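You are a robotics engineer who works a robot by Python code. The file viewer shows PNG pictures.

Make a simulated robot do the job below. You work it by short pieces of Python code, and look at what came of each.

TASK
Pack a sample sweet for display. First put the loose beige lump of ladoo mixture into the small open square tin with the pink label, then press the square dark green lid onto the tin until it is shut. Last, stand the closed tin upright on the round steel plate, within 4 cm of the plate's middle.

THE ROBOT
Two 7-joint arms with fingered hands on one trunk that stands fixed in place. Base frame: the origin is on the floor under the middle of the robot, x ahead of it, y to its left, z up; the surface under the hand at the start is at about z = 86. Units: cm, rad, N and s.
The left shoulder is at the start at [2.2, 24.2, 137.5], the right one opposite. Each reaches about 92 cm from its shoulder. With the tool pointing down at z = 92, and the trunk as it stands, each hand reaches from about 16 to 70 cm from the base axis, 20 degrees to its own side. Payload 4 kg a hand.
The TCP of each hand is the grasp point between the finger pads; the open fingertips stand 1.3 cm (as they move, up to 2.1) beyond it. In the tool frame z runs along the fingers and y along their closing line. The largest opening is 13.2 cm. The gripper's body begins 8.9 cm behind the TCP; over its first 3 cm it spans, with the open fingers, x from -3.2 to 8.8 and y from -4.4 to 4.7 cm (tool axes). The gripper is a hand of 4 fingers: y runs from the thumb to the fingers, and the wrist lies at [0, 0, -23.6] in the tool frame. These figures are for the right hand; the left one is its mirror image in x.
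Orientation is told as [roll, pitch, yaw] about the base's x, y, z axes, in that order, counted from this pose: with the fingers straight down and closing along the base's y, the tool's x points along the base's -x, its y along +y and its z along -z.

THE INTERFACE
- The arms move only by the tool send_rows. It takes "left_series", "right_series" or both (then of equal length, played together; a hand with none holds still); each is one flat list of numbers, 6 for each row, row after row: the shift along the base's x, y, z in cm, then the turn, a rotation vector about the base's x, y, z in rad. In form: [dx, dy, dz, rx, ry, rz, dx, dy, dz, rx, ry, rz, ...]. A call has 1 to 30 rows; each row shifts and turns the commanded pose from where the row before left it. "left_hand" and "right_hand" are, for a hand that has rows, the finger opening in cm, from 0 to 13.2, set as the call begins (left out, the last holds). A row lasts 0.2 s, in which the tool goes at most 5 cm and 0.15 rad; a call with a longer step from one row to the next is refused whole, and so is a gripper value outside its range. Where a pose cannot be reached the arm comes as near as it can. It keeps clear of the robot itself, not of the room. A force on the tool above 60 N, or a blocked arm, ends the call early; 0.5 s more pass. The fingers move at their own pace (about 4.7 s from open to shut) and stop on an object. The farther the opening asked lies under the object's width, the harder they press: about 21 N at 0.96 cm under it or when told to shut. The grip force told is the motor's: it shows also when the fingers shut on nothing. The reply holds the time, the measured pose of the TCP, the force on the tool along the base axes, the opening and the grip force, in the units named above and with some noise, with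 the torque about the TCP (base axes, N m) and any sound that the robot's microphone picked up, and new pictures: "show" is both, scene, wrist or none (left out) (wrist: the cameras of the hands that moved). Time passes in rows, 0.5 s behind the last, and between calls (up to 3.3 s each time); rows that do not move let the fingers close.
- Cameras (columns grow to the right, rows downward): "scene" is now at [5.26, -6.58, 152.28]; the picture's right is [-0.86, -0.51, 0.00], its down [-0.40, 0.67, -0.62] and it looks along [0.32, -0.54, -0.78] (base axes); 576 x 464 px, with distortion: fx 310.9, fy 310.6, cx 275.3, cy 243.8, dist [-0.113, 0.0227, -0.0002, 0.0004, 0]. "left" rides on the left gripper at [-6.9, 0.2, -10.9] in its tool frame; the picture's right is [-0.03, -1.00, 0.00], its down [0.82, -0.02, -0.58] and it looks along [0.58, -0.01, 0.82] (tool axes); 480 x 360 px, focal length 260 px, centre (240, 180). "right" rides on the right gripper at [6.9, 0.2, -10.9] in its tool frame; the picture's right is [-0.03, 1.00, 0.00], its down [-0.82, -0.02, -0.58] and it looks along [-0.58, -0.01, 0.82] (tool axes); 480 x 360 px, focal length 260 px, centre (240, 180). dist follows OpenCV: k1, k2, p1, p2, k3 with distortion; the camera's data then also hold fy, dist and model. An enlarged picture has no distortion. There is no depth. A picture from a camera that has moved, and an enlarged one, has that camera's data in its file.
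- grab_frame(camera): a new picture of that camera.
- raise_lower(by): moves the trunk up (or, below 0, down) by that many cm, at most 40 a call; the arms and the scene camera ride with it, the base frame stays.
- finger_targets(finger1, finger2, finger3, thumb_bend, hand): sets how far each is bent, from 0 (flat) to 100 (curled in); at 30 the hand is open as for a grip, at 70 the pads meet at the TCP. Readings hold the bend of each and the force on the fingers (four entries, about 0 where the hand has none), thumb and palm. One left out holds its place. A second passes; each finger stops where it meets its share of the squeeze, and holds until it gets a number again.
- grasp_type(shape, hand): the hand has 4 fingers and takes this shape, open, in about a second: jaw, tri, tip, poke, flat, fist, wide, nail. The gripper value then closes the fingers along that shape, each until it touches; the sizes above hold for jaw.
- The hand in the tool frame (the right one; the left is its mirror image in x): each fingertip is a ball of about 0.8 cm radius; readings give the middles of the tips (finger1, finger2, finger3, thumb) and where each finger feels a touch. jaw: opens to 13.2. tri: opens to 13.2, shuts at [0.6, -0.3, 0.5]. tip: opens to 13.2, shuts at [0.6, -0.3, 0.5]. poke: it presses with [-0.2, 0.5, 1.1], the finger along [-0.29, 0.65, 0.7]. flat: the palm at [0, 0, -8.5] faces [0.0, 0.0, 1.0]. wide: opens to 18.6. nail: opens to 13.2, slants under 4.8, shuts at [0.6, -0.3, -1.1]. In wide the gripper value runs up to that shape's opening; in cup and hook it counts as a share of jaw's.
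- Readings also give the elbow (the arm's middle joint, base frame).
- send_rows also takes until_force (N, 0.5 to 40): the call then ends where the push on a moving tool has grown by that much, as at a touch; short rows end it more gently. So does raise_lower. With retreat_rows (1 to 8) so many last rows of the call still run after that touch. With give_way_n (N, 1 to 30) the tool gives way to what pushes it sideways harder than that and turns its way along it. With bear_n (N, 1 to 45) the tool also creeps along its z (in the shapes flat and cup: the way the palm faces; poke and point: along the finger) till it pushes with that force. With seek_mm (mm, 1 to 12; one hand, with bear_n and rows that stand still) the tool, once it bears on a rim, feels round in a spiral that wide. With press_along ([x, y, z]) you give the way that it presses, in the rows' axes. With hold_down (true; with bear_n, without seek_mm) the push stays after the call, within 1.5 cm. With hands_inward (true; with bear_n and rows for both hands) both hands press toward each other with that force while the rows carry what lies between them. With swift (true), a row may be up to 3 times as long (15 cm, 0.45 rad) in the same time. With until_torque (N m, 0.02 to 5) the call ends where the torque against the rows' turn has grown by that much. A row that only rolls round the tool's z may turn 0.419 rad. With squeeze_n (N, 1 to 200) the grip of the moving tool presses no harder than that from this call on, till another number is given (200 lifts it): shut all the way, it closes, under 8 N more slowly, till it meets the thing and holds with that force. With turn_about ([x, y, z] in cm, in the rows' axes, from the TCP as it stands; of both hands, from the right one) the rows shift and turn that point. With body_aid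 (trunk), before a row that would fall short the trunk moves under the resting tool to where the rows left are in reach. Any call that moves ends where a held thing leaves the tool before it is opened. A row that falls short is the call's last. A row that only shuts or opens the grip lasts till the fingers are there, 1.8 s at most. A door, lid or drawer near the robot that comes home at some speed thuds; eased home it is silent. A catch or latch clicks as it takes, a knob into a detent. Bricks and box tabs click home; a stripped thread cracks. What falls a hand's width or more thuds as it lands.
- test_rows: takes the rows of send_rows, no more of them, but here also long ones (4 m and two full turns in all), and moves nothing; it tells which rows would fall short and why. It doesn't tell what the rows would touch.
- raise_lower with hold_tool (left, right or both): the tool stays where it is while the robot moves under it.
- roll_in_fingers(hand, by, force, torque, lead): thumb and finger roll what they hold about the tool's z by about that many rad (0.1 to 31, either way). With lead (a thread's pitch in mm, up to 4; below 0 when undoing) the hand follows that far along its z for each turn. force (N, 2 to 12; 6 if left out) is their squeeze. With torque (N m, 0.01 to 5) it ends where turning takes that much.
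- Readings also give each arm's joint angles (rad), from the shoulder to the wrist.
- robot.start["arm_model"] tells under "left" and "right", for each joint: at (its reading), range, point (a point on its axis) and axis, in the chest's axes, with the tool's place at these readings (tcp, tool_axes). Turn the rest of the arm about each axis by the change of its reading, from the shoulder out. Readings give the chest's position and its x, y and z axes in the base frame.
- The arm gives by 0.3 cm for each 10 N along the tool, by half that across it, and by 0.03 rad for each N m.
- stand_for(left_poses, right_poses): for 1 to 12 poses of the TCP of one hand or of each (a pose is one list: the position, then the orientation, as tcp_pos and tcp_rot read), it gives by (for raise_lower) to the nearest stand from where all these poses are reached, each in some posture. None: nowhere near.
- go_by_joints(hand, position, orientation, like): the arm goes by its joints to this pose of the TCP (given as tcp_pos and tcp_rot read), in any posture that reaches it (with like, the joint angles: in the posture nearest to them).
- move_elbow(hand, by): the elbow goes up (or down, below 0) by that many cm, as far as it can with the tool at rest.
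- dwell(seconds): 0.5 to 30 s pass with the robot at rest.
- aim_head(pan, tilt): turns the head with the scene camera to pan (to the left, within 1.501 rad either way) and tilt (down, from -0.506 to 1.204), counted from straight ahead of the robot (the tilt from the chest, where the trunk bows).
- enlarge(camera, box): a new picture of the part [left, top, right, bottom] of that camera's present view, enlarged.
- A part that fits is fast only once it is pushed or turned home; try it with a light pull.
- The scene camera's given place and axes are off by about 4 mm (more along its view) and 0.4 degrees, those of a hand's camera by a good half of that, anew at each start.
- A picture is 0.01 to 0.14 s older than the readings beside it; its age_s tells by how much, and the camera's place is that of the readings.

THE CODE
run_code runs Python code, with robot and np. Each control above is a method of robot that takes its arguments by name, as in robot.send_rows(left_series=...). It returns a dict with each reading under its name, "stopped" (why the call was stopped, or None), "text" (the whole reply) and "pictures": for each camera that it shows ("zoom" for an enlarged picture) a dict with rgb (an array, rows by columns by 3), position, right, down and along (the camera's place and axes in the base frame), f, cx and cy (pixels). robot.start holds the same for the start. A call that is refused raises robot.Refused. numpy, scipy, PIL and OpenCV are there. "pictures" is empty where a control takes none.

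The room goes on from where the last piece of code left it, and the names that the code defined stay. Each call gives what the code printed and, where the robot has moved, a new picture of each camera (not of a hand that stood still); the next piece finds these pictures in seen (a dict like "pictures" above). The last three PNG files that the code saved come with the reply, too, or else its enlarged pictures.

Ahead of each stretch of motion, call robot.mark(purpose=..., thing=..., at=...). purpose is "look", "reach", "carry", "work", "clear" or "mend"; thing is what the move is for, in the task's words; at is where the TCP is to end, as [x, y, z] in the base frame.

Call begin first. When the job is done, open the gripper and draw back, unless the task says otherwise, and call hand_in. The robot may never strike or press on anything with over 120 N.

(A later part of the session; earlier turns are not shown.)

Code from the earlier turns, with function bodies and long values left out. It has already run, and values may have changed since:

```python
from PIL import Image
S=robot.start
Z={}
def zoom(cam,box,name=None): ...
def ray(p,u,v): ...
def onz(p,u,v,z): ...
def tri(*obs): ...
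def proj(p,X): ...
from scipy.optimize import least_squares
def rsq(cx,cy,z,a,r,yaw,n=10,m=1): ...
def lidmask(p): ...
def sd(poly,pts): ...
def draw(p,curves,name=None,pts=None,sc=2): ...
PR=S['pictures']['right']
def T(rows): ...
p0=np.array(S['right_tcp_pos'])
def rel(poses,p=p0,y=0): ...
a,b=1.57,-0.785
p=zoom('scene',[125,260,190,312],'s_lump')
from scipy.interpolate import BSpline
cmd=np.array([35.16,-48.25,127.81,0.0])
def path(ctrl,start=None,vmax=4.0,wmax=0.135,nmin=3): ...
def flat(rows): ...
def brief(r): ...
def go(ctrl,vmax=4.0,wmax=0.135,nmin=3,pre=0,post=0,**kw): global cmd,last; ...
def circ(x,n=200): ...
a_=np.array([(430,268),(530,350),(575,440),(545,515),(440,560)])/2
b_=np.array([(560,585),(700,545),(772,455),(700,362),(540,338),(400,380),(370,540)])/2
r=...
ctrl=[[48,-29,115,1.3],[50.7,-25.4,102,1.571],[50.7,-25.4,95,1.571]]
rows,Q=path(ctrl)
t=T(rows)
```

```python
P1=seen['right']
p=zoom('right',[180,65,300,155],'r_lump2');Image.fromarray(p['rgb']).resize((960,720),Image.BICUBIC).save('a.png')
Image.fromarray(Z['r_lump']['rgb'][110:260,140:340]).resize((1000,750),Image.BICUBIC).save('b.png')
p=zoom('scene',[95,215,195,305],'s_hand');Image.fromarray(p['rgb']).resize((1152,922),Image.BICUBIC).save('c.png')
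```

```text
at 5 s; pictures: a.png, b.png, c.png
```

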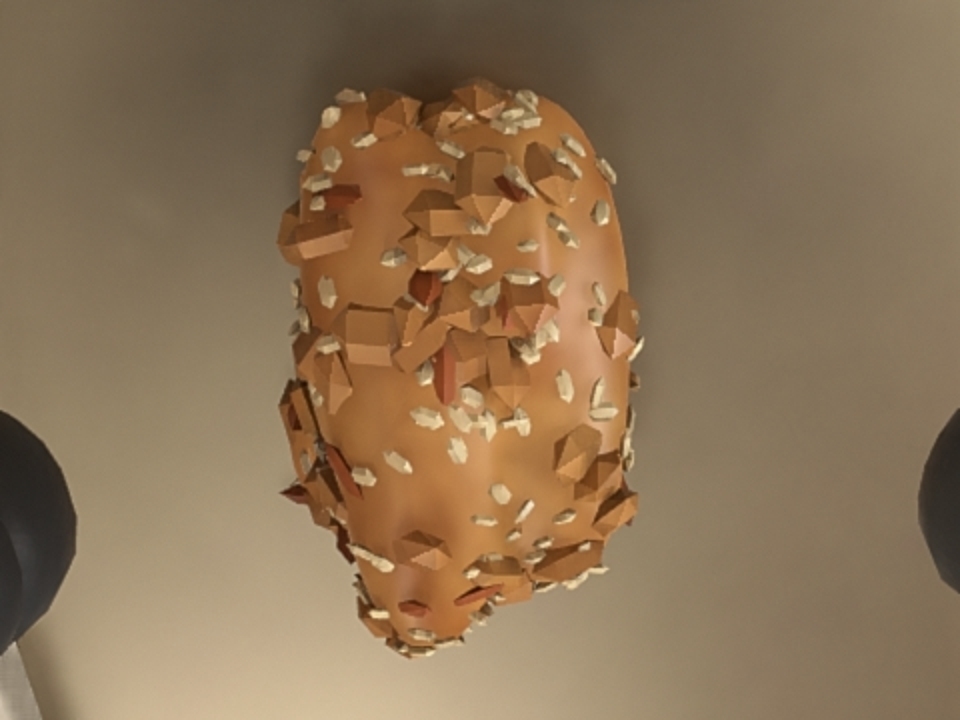

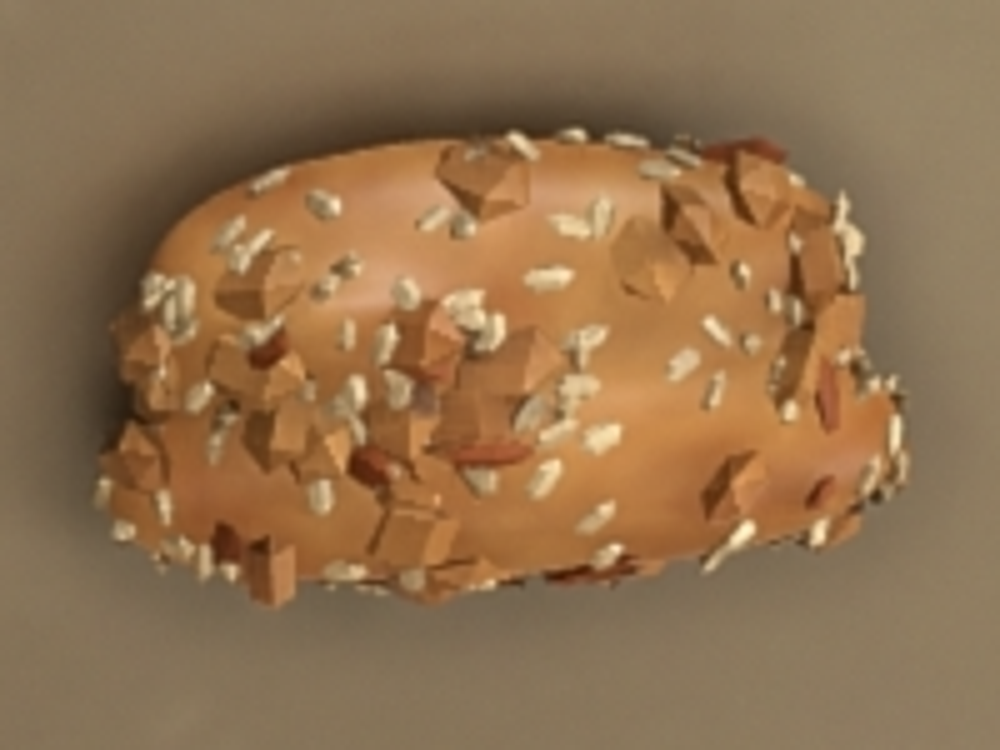

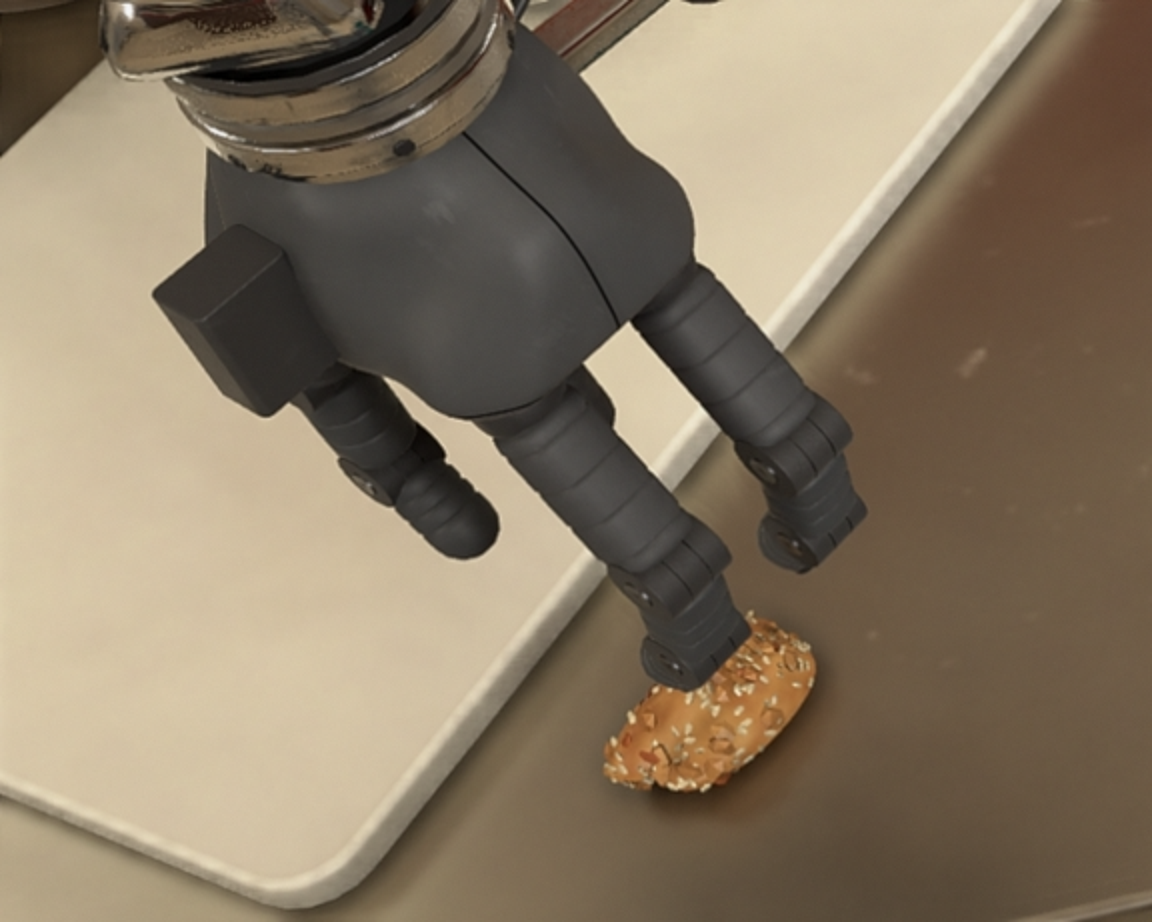

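```python
def A(u,v):return (Z['r_lump2'],u/2,v/2)
def B(u,v):return (Z['r_lump'],140+u/5,110+v/5)
def C(u,v):return (Z['s_lump'],u/2,v/2)
for a,b,c in [((447,370),(488,452),(568,377)),((413,607),(822,492),(429,491)),((426,288),(371,467),(601,342)),((564,385),(549,278),(619,441)),((601,212),(268,181),(718,398)),((500,494),(682,364),(532,473)),((328,291),(345,571),None)]:
    print(tri(A(*a),B(*b)), tri(A(*a),C(*c)) if c else '')
for uv in [(302,200),(612,200),(300,350),(632,350),(340,510),(632,510),(450,95),(410,655),(560,588)]:
    print(uv,onz(*A(*uv),87.0))
```

```text
(array([ 50.742, -25.819,  88.23 ]), [0.12, 0.12]) (array([ 50.668, -25.604,  87.794]), [0.1, 0.1])
(array([ 51.124, -23.469,  88.216]), [0.09, 0.09]) (array([ 51.072, -23.213,  87.731]), [0.11, 0.11])
(array([ 50.915, -26.501,  88.024]), [0.14, 0.14]) (array([ 50.817, -26.321,  87.628]), [0.12, 0.12])
(array([ 49.69 , -25.463,  87.735]), [0.12, 0.12]) (array([ 49.578, -25.294,  87.364]), [0.13, 0.13])
(array([ 49.361, -26.881,  86.614]), [0.32, 0.32]) (array([ 49.216, -26.721,  86.819]), [0.13, 0.13])
(array([ 50.285, -24.481,  87.896]), [0.11, 0.11]) (array([ 50.203, -24.25 ,  87.457]), [0.11, 0.11])
(array([ 51.79 , -26.428,  87.811]), [0.14, 0.14]) 
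(302, 200) [ 52.004 -26.845  87.   ]
(612, 200) [ 49.211 -26.771  87.   ]
(300, 350) [ 52.126 -25.461  87.   ]
(632, 350) [ 49.007 -25.377  87.   ]
(340, 510) [ 51.855 -23.837  87.   ]
(632, 510) [ 48.98  -23.759  87.   ]
(450, 95) [ 50.64  -27.714  87.   ]
(410, 655) [ 51.238 -22.215  87.   ]
(560, 588) [ 49.692 -22.932  87.   ]
at 5 s; pictures: none, as the robot has not moved
```

```python
cmd=np.array([50.62,-25.35,95.0,1.571])
r=go([[50.55,-25.25,87.4,1.571]],vmax=2.0,until_force=4)
if not r['stopped']:
    r=robot.send_rows(right_series=[0]*6,right_hand=0,squeeze_n=6);brief(r)
```

```text
clock: 8.1
right_tcp_pos: [50.56, -25.18, 87.44]
right_tcp_rot: [0.002, 0.001, 1.572]
right_force: [-0.8, 0.0, 0.5]
right_wrist_torque: [0.01, -0.01, 0.0]
right_grip_width: 5.15
right_grip_force: 0.0
right_shape: jaw
right_bend: [54.0, 54.0, 54.0, 54.0]
right_finger forces: [0.0, 0.1, 0.4, 0.0, 0.1, 0.0]
right_fingertips: [[1.83, 3.42, 0.49], [-1.76, 3.41, 0.47], [-1.77, -3.44, 0.55], [1.8, -3.41, 0.55]]
right_touch: [-, -, [-1.79, -3.41, 1.5], -]
right_joint angles: [0.908, 0.689, -1.299, 1.445, -2.053, 1.344, 0.742]
right_elbow: [25.46, -44.47, 120.25]
right joints allow a turn about the tool's z of: [2.793, -3.84]
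trunk travel left (down, up): [-60.0, 15.5]
chest position: [0.19, -0.07, 137.42]
--
clock: 11.1
right_tcp_pos: [50.58, -25.06, 87.62]
right_tcp_rot: [0.004, 0.002, 1.572]
right_force: [-0.4, -0.9, 3.1]
right_mean force: [-0.13, 0.0, 1.75]
right_wrist_torque: [-0.01, 0.03, 0.01]
right_grip_width: 0.0
right_grip_force: 6.2
right_shape: jaw
right_bend: [67.0, 70.0, 70.0, 70.0]
right_finger forces: [1.3, 0.1, 0.0, 0.1, 0.1, 0.0]
right_fingertips: [[1.81, 1.2, 0.56], [-1.87, 0.67, 0.52], [-1.83, -0.88, 0.48], [1.93, -0.39, 0.63]]
right_touch: [[1.83, 1.09, 1.53], -, -, -]
right_joint angles: [0.909, 0.689, -1.299, 1.447, -2.054, 1.346, 0.744]
right_elbow: [25.63, -44.19, 120.09]
right joints allow a turn about the tool's z of: [2.793, -3.84]
trunk travel left (down, up): [-60.0, 15.5]
chest position: [0.18, -0.05, 137.42]
--
at 11 s; pictures: scene, right
```

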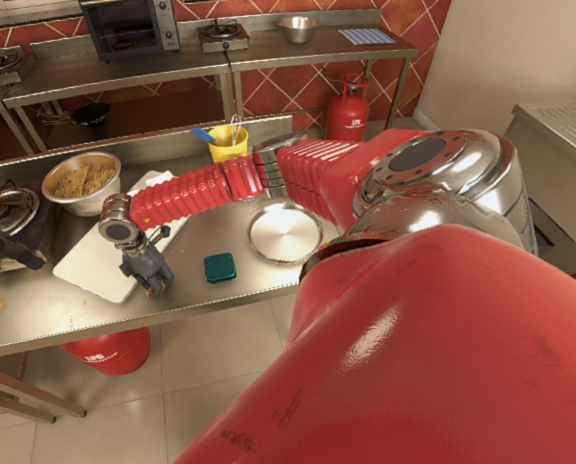

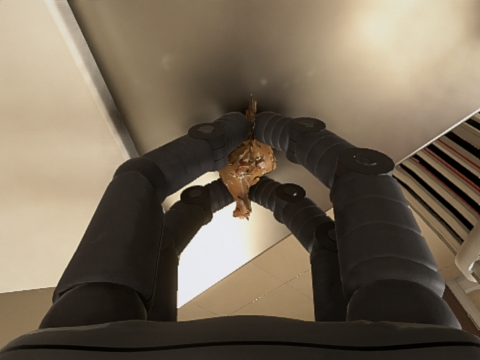

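```python
p=zoom('right',[160,85,340,225],'r_lump3');Image.fromarray(p['rgb']).resize((960,720),Image.BICUBIC).save('a.png')
p=zoom('scene',[125,255,195,312],'s_lump3');Image.fromarray(p['rgb']).resize((1152,922),Image.BICUBIC).save('b.png')
p=robot.grab_frame(camera='left')['pictures']['left'];Image.fromarray(p['rgb']).save('c.png')
```

```text
at 11 s; pictures: a.png, b.png, c.png
```

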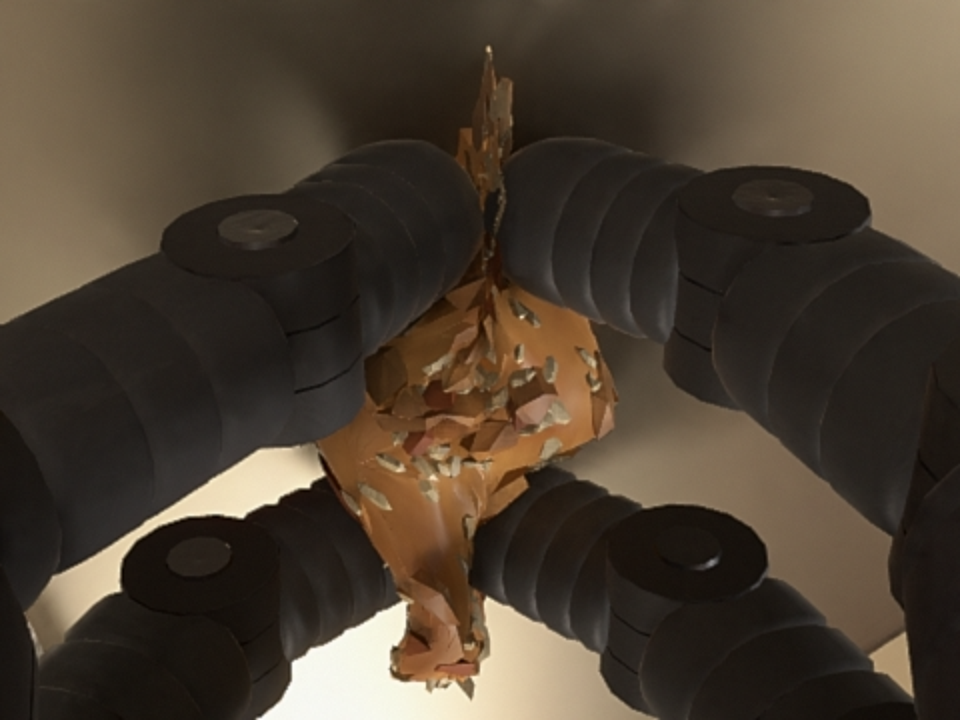

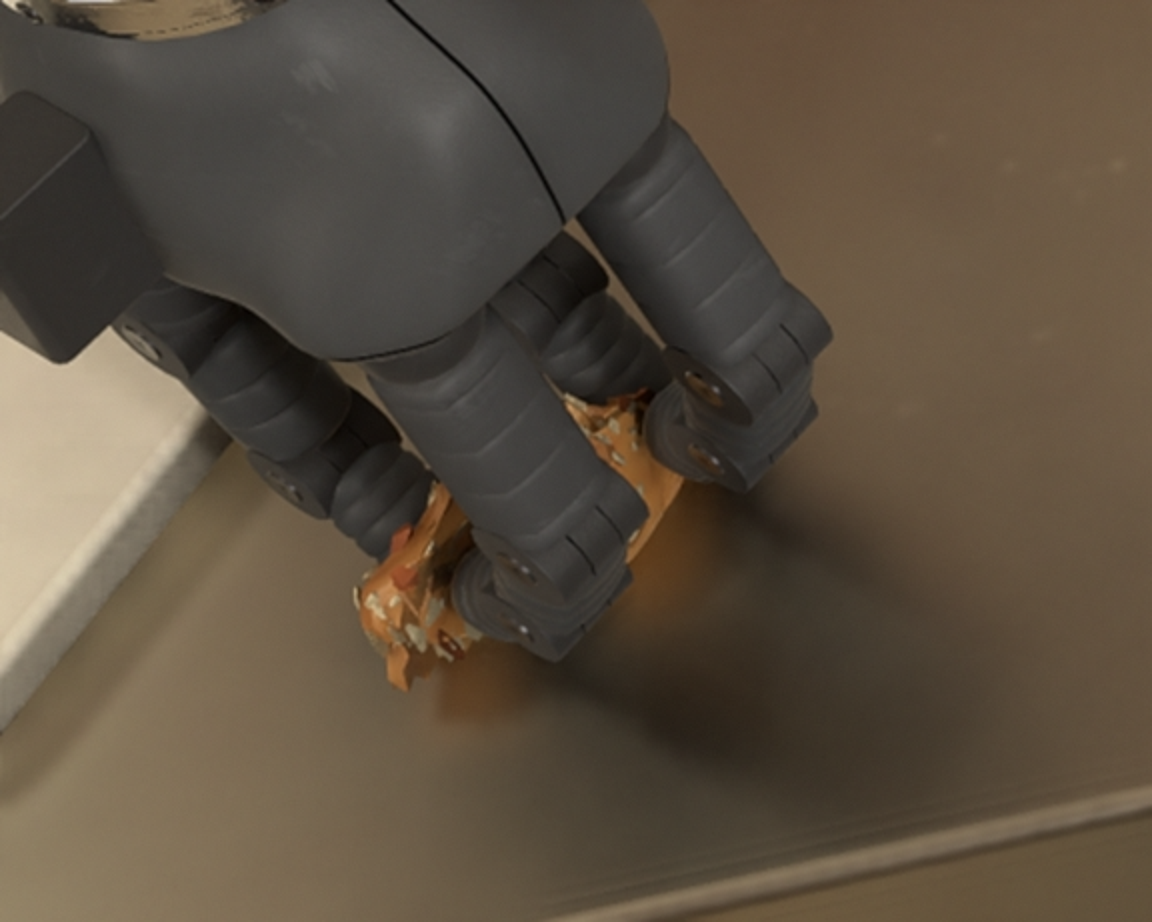

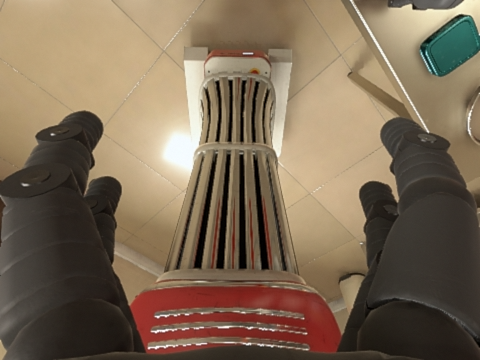

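```python
for z in (86.3,87,88):
    print(z,[onz(Z['r_lump3'],u/2,v/2,z)[:2] for u,v in [(488,48),(440,685),(320,440),(618,400)]])
robot.mark(purpose='carry',thing='lump of ladoo mixture',at=[51.35,-64.5,97.5])
r=go([[50.55,-25.25,91.0,1.571]],vmax=1.0)
p=zoom('right',[160,85,340,225],'r_lump4');Image.fromarray(p['rgb']).resize((960,720),Image.BICUBIC).save('a.png')
p=zoom('scene',[115,252,185,309],'s_lump4');Image.fromarray(p['rgb']).resize((1152,922),Image.BICUBIC).save('b.png')
```

```text
86.3 [array([ 49.816, -28.415]), array([ 50.418, -20.583]), array([ 51.639, -24.246]), array([ 48.438, -24.662])]
87 [array([ 49.843, -28.63 ]), array([ 50.41 , -21.249]), array([ 51.561, -24.701]), array([ 48.545, -25.093])]
88 [array([ 49.882, -28.936]), array([ 50.4  , -22.201]), array([ 51.45 , -25.351]), array([ 48.697, -25.709])]
clock: 12.6
right_tcp_pos: [50.54, -25.21, 91.07]
right_tcp_rot: [0.002, 0.001, 1.572]
right_force: [0.1, -0.4, -0.1]
right_wrist_torque: [0.03, 0.03, 0.0]
right_grip_width: 0.0
right_grip_force: 6.4
right_shape: jaw
right_bend: [67.0, 70.0, 70.0, 70.0]
right_finger forces: [0.0, 0.0, 0.1, 0.1, 0.0, 0.1]
right_fingertips: [[1.81, 1.2, 0.56], [-1.87, 0.67, 0.52], [-1.83, -0.88, 0.48], [1.93, -0.39, 0.63]]
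right_joint angles: [0.946, 0.728, -1.278, 1.531, -2.026, 1.41, 0.77]
right_elbow: [25.65, -45.64, 121.66]
right joints allow a turn about the tool's z of: [2.793, -3.84]
trunk travel left (down, up): [-60.0, 15.5]
chest position: [0.2, -0.07, 137.42]
--
at 13 s; pictures: scene, right, a.png, b.png
```

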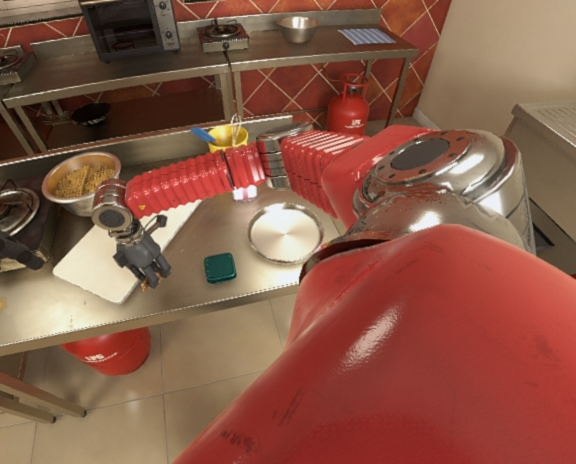

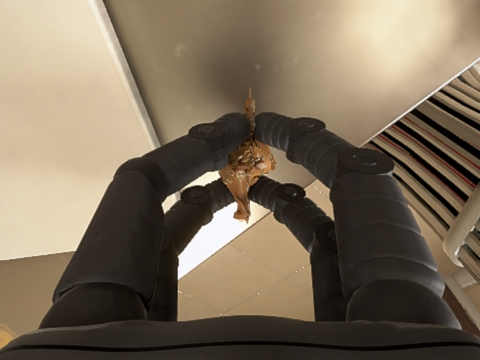

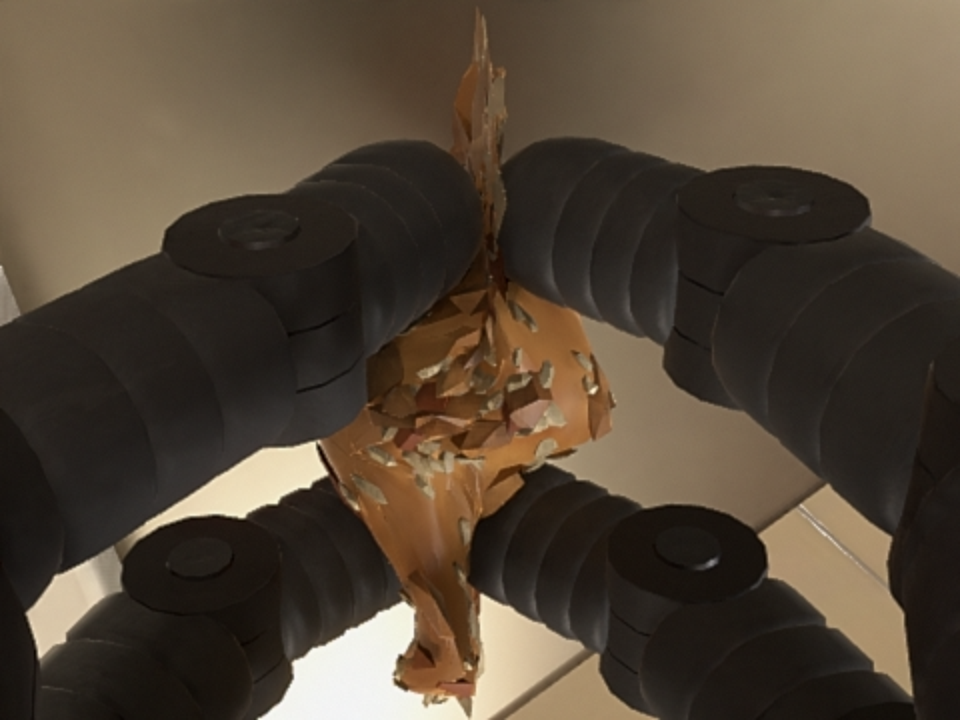

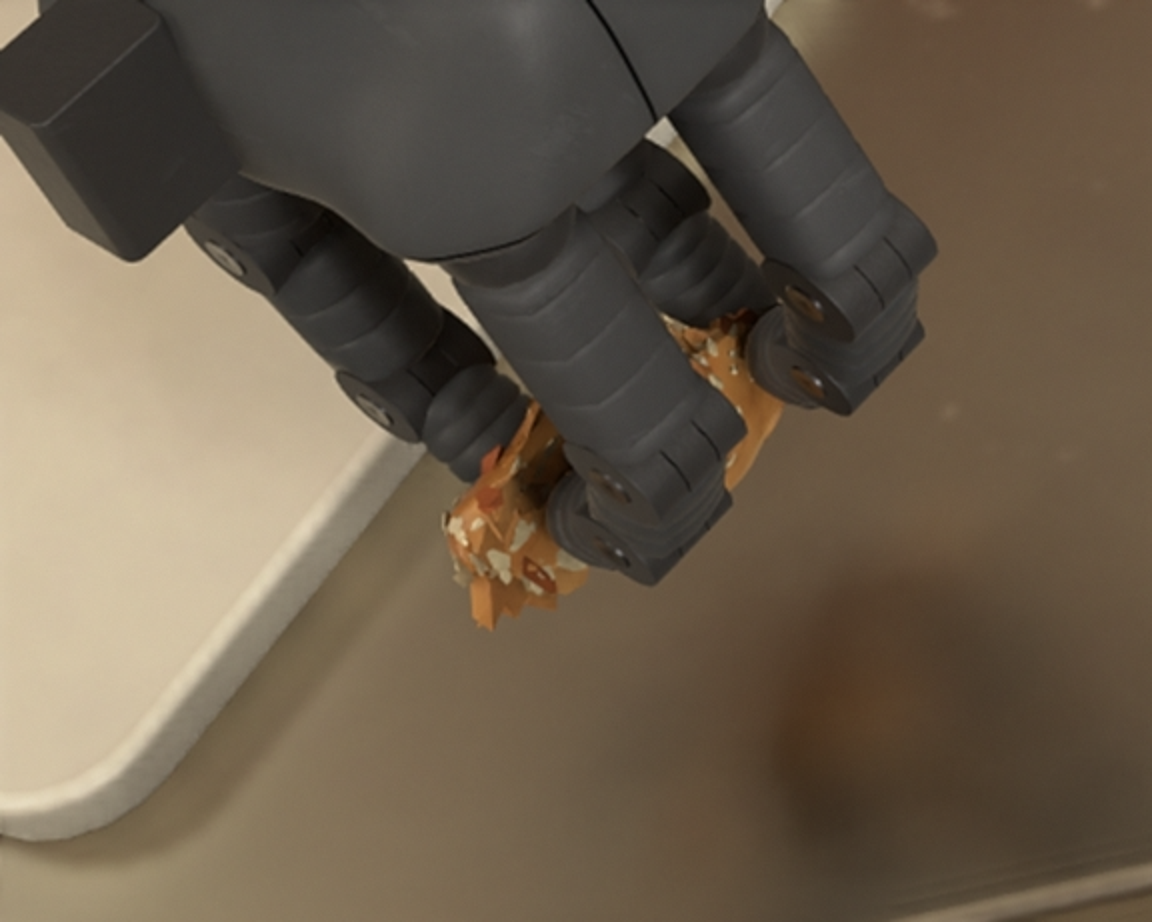

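```python
r=go([[50.55,-27,100,1.5],[51.0,-45,103.5,0.7],[51.35,-64.75,103.5,0.07],[51.35,-64.75,100.5,0.07]],vmax=3.2,wmax=0.12)
p=zoom('right',[130,50,350,235],'r_over');Image.fromarray(draw(p,[rsq(51.35,-64.5,97.1,7.2,1.3,0.785)])).save('a.png')
p=zoom('scene',[200,125,280,205],'s_over');Image.fromarray(p['rgb']).resize((1152,922),Image.BICUBIC).save('b.png')
```

```text
clock: 16.4
right_tcp_pos: [51.28, -64.77, 100.54]
right_tcp_rot: [0.002, 0.003, 0.068]
right_force: [-0.1, 0.0, 0.4]
right_wrist_torque: [-0.03, -0.02, 0.0]
right_grip_width: 0.0
right_grip_force: 5.8
right_shape: jaw
right_bend: [67.0, 70.0, 70.0, 70.0]
right_finger forces: [0.0, 0.1, 0.0, 0.1, 0.1, 0.1]
right_fingertips: [[1.81, 1.2, 0.56], [-1.87, 0.67, 0.52], [-1.83, -0.88, 0.48], [1.87, -0.38, 0.6]]
right_joint angles: [1.063, 1.021, -1.03, 0.801, -1.82, 1.459, 1.222]
right_elbow: [20.81, -52.97, 128.69]
right joints allow a turn about the tool's z of: [1.745, -4.189]
trunk travel left (down, up): [-60.0, 15.5]
chest position: [0.2, -0.08, 137.43]
--
at 16 s; pictures: scene, right, a.png, b.png
```

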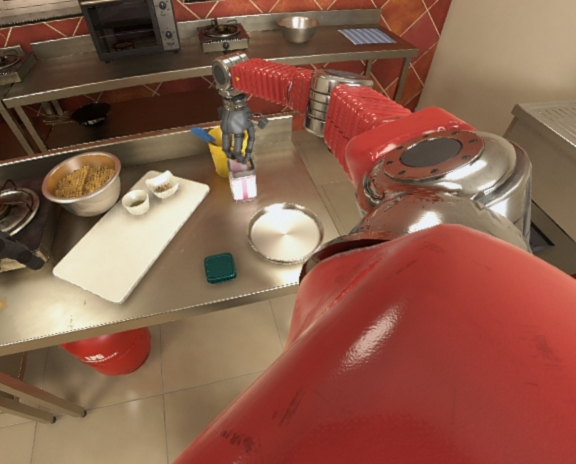

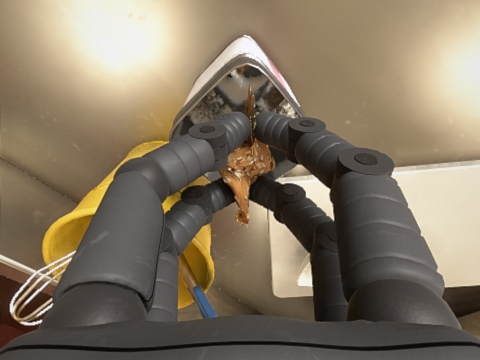

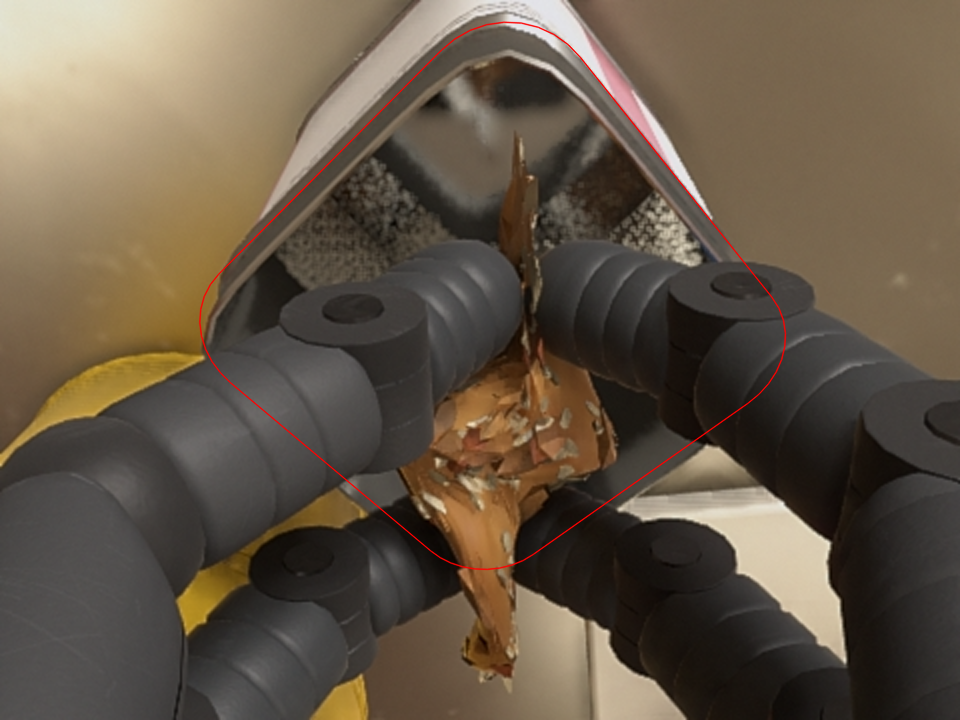

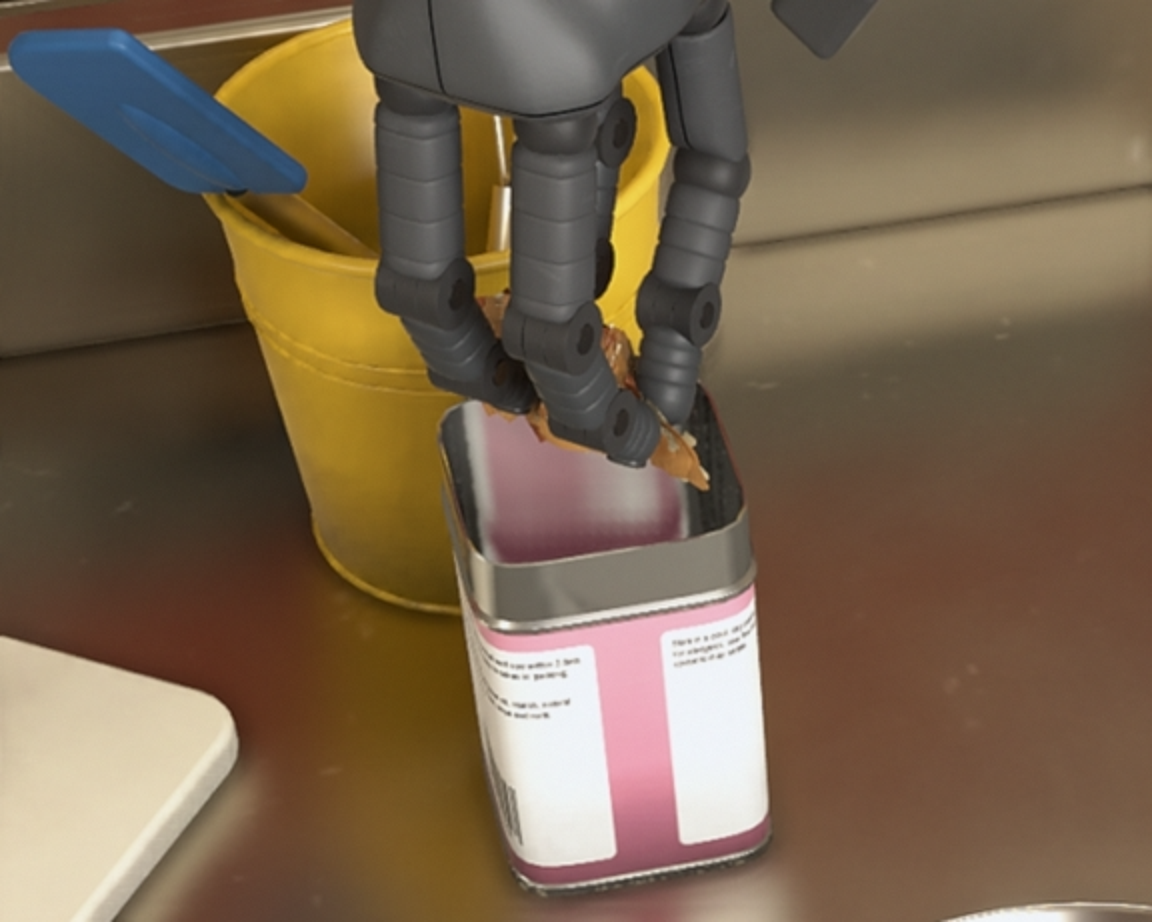

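```python
rim1=np.array([(505,50),(465,65),(420,97),(350,160),(290,218),(235,280),(207,330),(550,65),(600,115),(660,190),(715,255),(342,490),(365,508),(640,497),(700,450)])/2
for a in (7.1,7.2,7.3):
    r=least_squares(lambda x:sd(proj(Z['r_over'],rsq(x[0],x[1],x[2],a,x[4],x[3])),rim1),[51.5,-64.5,97.2,0.785,1.3],diff_step=1e-4);print(a,r.x,r.fun)
x=r.x
Image.fromarray(draw(Z['r_over'],[rsq(x[0],x[1],x[2],a,x[4],x[3])])).save('a.png')
print(tri((Z['r_over'],517/2,133/2),(Z['s_over'],706/2,488/2)))
print(tri((Z['r_over'],490/2,680/2),(Z['s_over'],485/2,300/2)))
print(tri((Z['r_over'],742/2,287/2),(Z['s_over'],622/2,425/2)))
for z in (99,100,101,102): print(z,onz(Z['r_over'],490/2,685/2,z),onz(Z['r_over'],517/2,133/2,z))
o,d=ray(Z['s_over'],483/2,412/2);print('far low end',o+d*(-64.8-o[1])/d[1])
```

```text
7.1 [ 51.583 -64.516  97.292   0.784   1.425] [-1.946  1.602  0.662 -1.593 -2.106  0.561  0.811  0.085  0.902  1.204
  0.301  0.761  1.196 -2.373 -0.238]
7.2 [ 51.688 -64.508  97.084   0.782   1.431] [-1.795  1.587  0.426 -1.72  -2.136  0.628  0.927  0.277  0.992  1.185
  0.184  0.704  1.167 -2.407 -0.205]
7.3 [ 51.789 -64.501  96.884   0.782   1.45 ] [-1.785  1.59   0.422 -1.726 -2.143  0.62   0.932  0.284  0.988  1.183
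  0.184  0.702  1.164 -2.406 -0.204]
(array([ 47.795, -64.464,  97.857]), [0.22, 0.22])
(array([ 54.09 , -64.438, 101.357]), [0.27, 0.27])
(array([ 48.407, -62.074, 101.115]), [0.24, 0.24])
99 [ 56.943 -64.287  99.   ] [ 47.698 -64.429  99.   ]
100 [ 55.937 -64.348 100.   ] [ 47.434 -64.478 100.   ]
101 [ 54.932 -64.408 101.   ] [ 47.169 -64.527 101.   ]
102 [ 53.926 -64.468 102.   ] [ 46.905 -64.576 102.   ]
far low end [ 54.758 -64.8    97.261]
at 16 s; pictures: a.png
```

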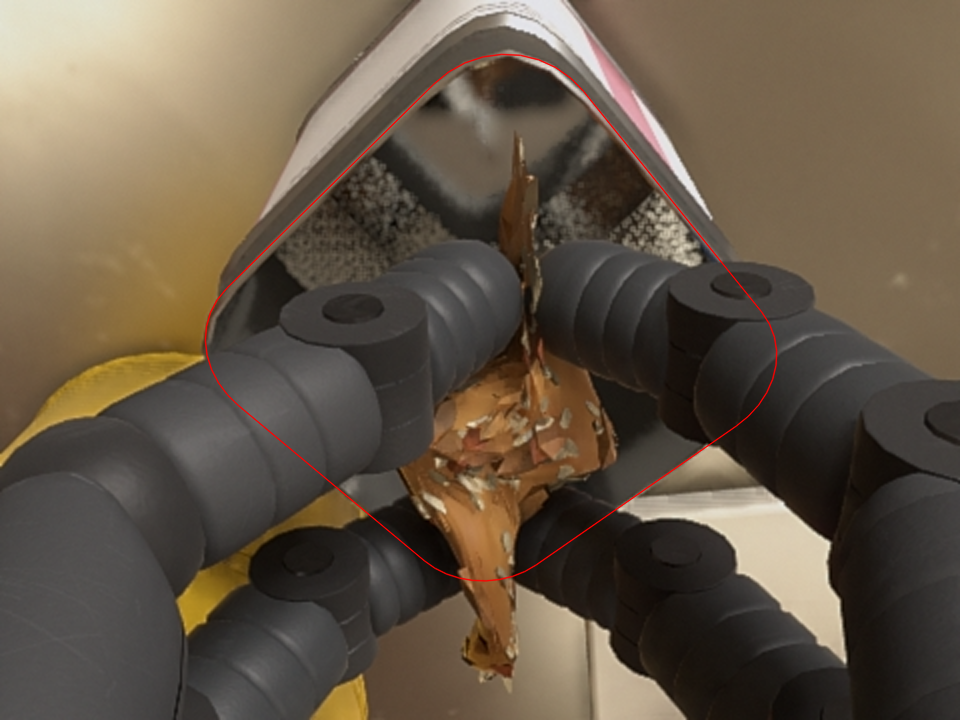

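```python
robot.mark(purpose='carry',thing='lump of ladoo mixture',at=[51.65,-64.8,98.7])
r=go([[51.72,-64.8,98.7,0.07]],vmax=1.0,until_force=2.5)
if not r['stopped']:
    robot.mark(purpose='clear',thing='lump of ladoo mixture',at=[51.65,-64.8,98.7])
    r=robot.send_rows(right_series=[0]*6,right_hand=4.5);brief(r)
p=zoom('right',[110,50,370,260],'r_over2');Image.fromarray(draw(p,[rsq(51.65,-64.5,97.15,7.2,1.43,0.783)])).save('a.png')
p=zoom('scene',[200,125,280,205],'s_over2');Image.fromarray(p['rgb']).resize((1152,922),Image.BICUBIC).save('b.png')
```

```text
clock: 17.7
right_tcp_pos: [51.65, -64.79, 98.73]
right_tcp_rot: [0.0, 0.003, 0.068]
right_force: [0.2, 0.4, -1.0]
right_wrist_torque: [0.0, -0.02, -0.01]
right_grip_width: 0.0
right_grip_force: 5.8
right_shape: jaw
right_bend: [67.0, 70.0, 70.0, 70.0]
right_finger forces: [0.1, 0.0, 0.0, 0.0, 0.0, 0.0]
right_fingertips: [[1.81, 1.2, 0.56], [-1.87, 0.67, 0.52], [-1.83, -0.88, 0.48], [1.87, -0.38, 0.6]]
right_joint angles: [1.058, 0.983, -1.033, 0.733, -1.826, 1.426, 1.192]
right_elbow: [21.73, -52.22, 128.09]
right joints allow a turn about the tool's z of: [1.745, -4.189]
trunk travel left (down, up): [-60.0, 15.5]
chest position: [0.2, -0.08, 137.43]
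--
clock: 18.7
right_tcp_pos: [51.67, -64.79, 98.78]
right_tcp_rot: [0.0, 0.001, 0.068]
right_force: [0.1, 0.1, 0.3]
right_mean force: [0.27, -0.05, 0.22]
right_wrist_torque: [0.0, 0.0, 0.04]
right_grip_width: 4.5
right_grip_force: 0.1
right_shape: jaw
right_bend: [56.0, 56.0, 57.0, 56.0]
right_finger forces: [0.0, 0.3, 0.0, 0.0, 0.0, 0.1]
right_fingertips: [[1.74, 3.07, 0.56], [-1.81, 2.92, 0.56], [-1.77, -3.04, 0.51], [1.98, -2.98, 0.55]]
right_joint angles: [1.058, 0.984, -1.033, 0.735, -1.826, 1.426, 1.194]
right_elbow: [21.73, -52.22, 128.09]
right joints allow a turn about the tool's z of: [1.745, -4.189]
trunk travel left (down, up): [-60.0, 15.5]
chest position: [0.2, -0.07, 137.43]
--
at 19 s; pictures: scene, right, a.png, b.png
```

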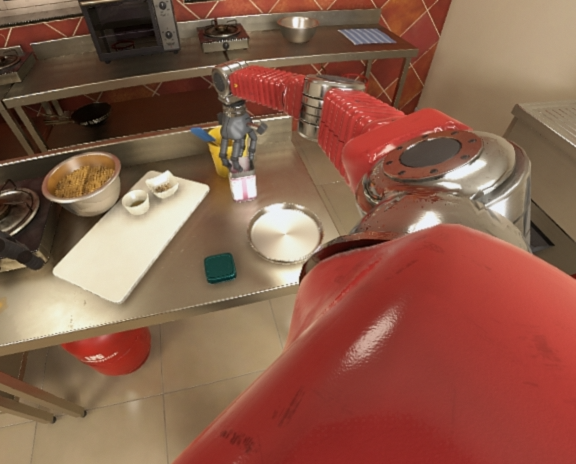

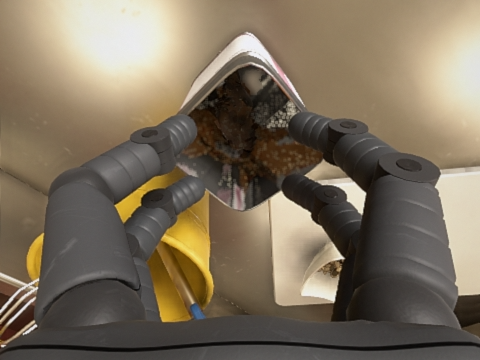

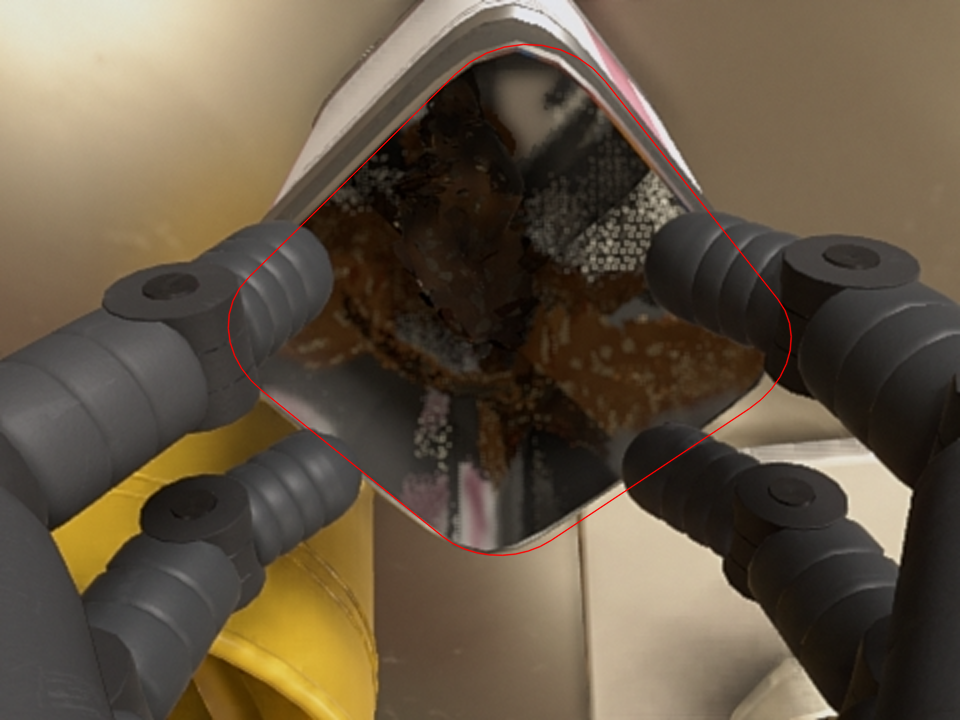

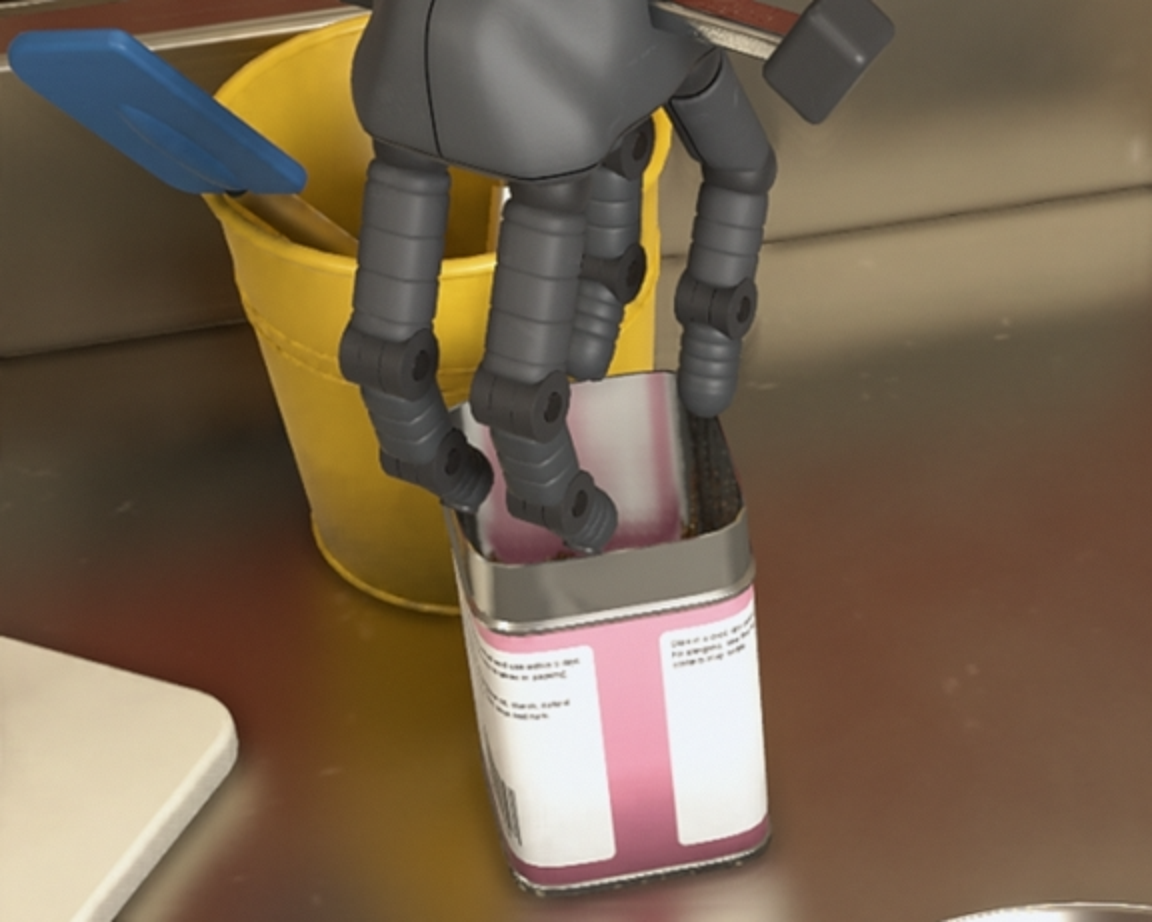

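```python
p=zoom('right',[140,50,350,220],'r_over3')
g=(255*(p['rgb']/255.0)**0.5).astype(np.uint8)
Image.fromarray(g).resize((1440,1080),Image.BICUBIC).save('a.png')
```

```text
at 19 s; pictures: a.png
```

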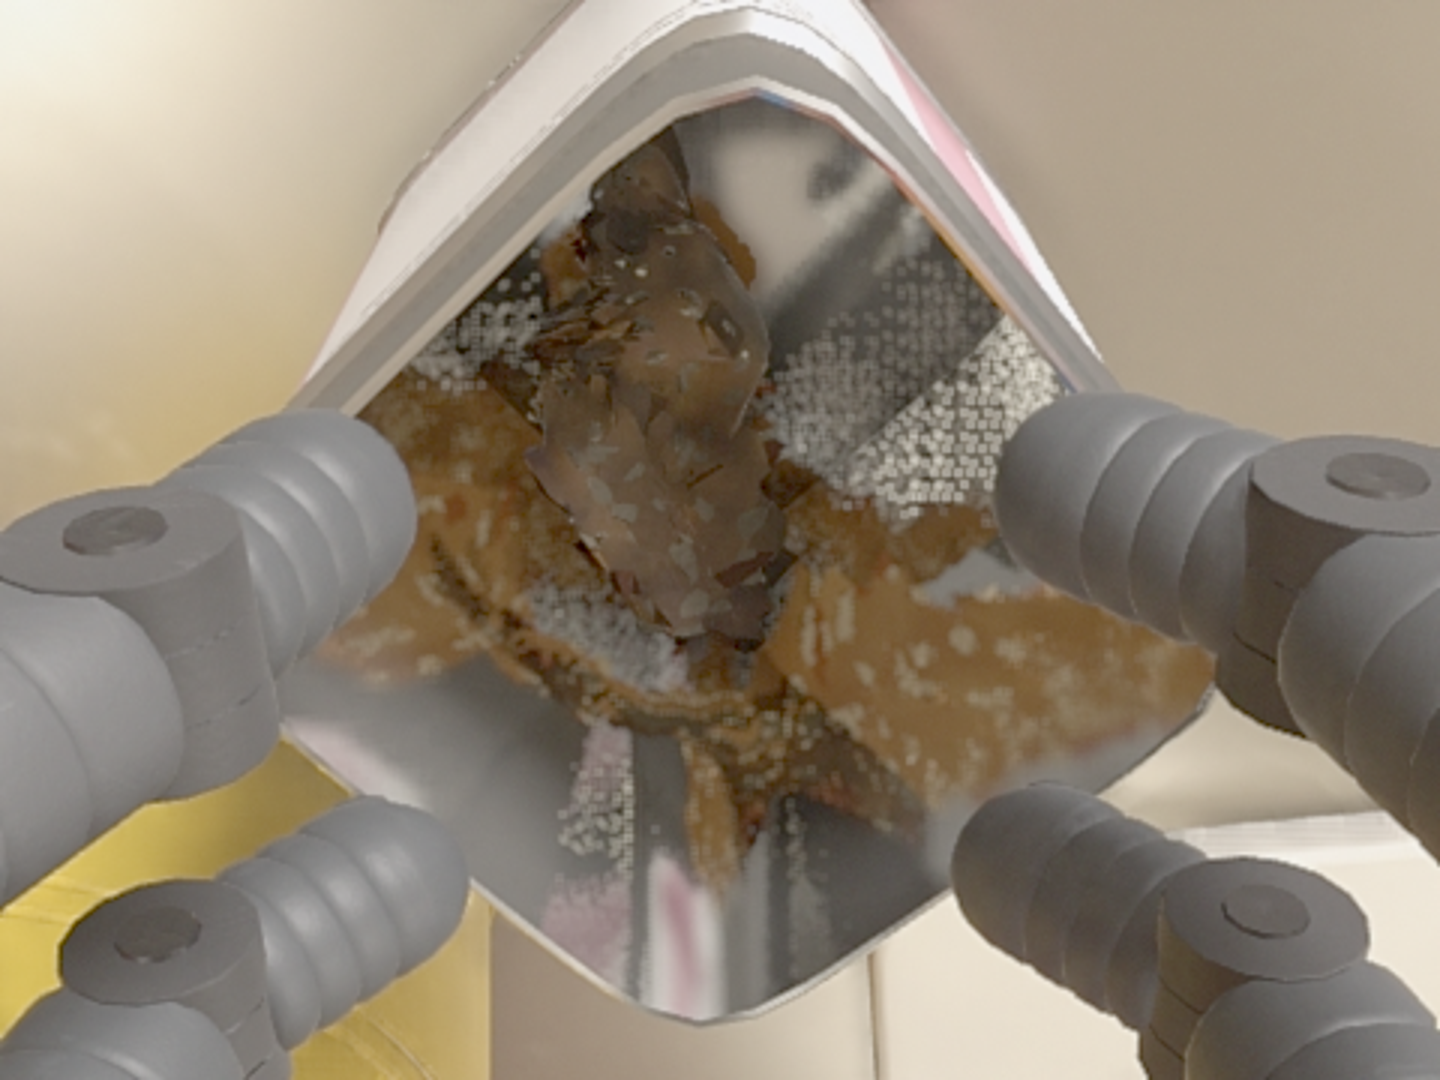

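```python
rim2=(np.array([(757,77),(675,93),(606,145),(450,283),(345,400),(835,100),(897,160),(1000,290),(1075,385),(280,733),(345,792),(472,890),(560,965),(630,1010),(700,1024),(775,1012),(868,952),(945,897),(1105,790),(1200,722)])+0.5)/3-0.5
for a in (7.1,7.2,7.3):
    r=least_squares(lambda x:sd(proj(Z['r_over3'],rsq(x[0],x[1],x[2],a,x[4],x[3],n=5)),rim2),[51.5,-64.5,97.2,0.785,1.3],diff_step=1e-4);print(a,r.x,np.std(r.fun))
ctrl=[[51.2,-63.8,103,0.0],[42,-43,102,-0.7],[40.25,-37.6,98,-0.785],[40.25,-37.6,93,-0.785]]
rows,Q=path(ctrl);t=T(rows)
if 'every row' in t['text']:
    robot.mark(purpose='reach',thing='square dark green lid',at=[40.25,-37.6,87.7])
    go(ctrl,right_hand=10.0)
    Z['r_lid2']=robot.grab_frame(camera='right')['pictures']['right']
    p=zoom('right',[130,40,350,205],'r_lid3');Image.fromarray(draw(p,[rsq(40.25,-37.6,86,7.5,1.55,0.785),rsq(40.25,-37.6,87.85,7.5,1.55,0.785)])).save('a.png')
    p=zoom('scene',[210,150,275,205],'s_tin3');Image.fromarray(draw(p,[rsq(51.35,-64.5,97.1,7.2,1.43,0.785)])).save('b.png')
```

```text
7.1 [ 51.562 -64.74   97.29    0.778   1.349] 0.8743782920949614
7.2 [ 51.658 -64.732  97.115   0.778   1.368] 0.8743777200739877
7.3 [ 51.754 -64.725  96.939   0.778   1.387] 0.8743786852183849
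every row is in reach
right fingertips at the last pose, as now bent (base frame): [[41.2, -34.1, 92.6], [43.6, -36.7, 92.6], [39.4, -41.0, 92.6], [36.8, -38.4, 92.6]]
clock: 21.6
right_tcp_pos: [40.29, -37.56, 93.01]
right_tcp_rot: [-0.001, -0.003, -0.785]
right_force: [-0.5, -0.6, 0.0]
right_wrist_torque: [-0.01, -0.03, 0.0]
right_grip_width: 9.82
right_grip_force: 0.0
right_shape: jaw
right_bend: [40.0, 40.0, 40.0, 41.0]
right_finger forces: [0.0, 0.0, 0.0, 0.0, 0.1, 0.0]
right_fingertips: [[1.79, 5.84, 0.61], [-1.81, 5.84, 0.62], [-1.74, -5.72, 0.59], [1.88, -5.79, 0.5]]
right_joint angles: [0.538, 1.105, -0.883, 1.873, -2.046, 1.426, 3.002]
right_elbow: [12.91, -54.52, 123.08]
right joints allow a turn about the tool's z of: [0.0, -6.109]
trunk travel left (down, up): [-60.0, 15.5]
chest position: [0.19, -0.07, 137.43]
--
at 22 s; pictures: scene, right, a.png, b.png
```

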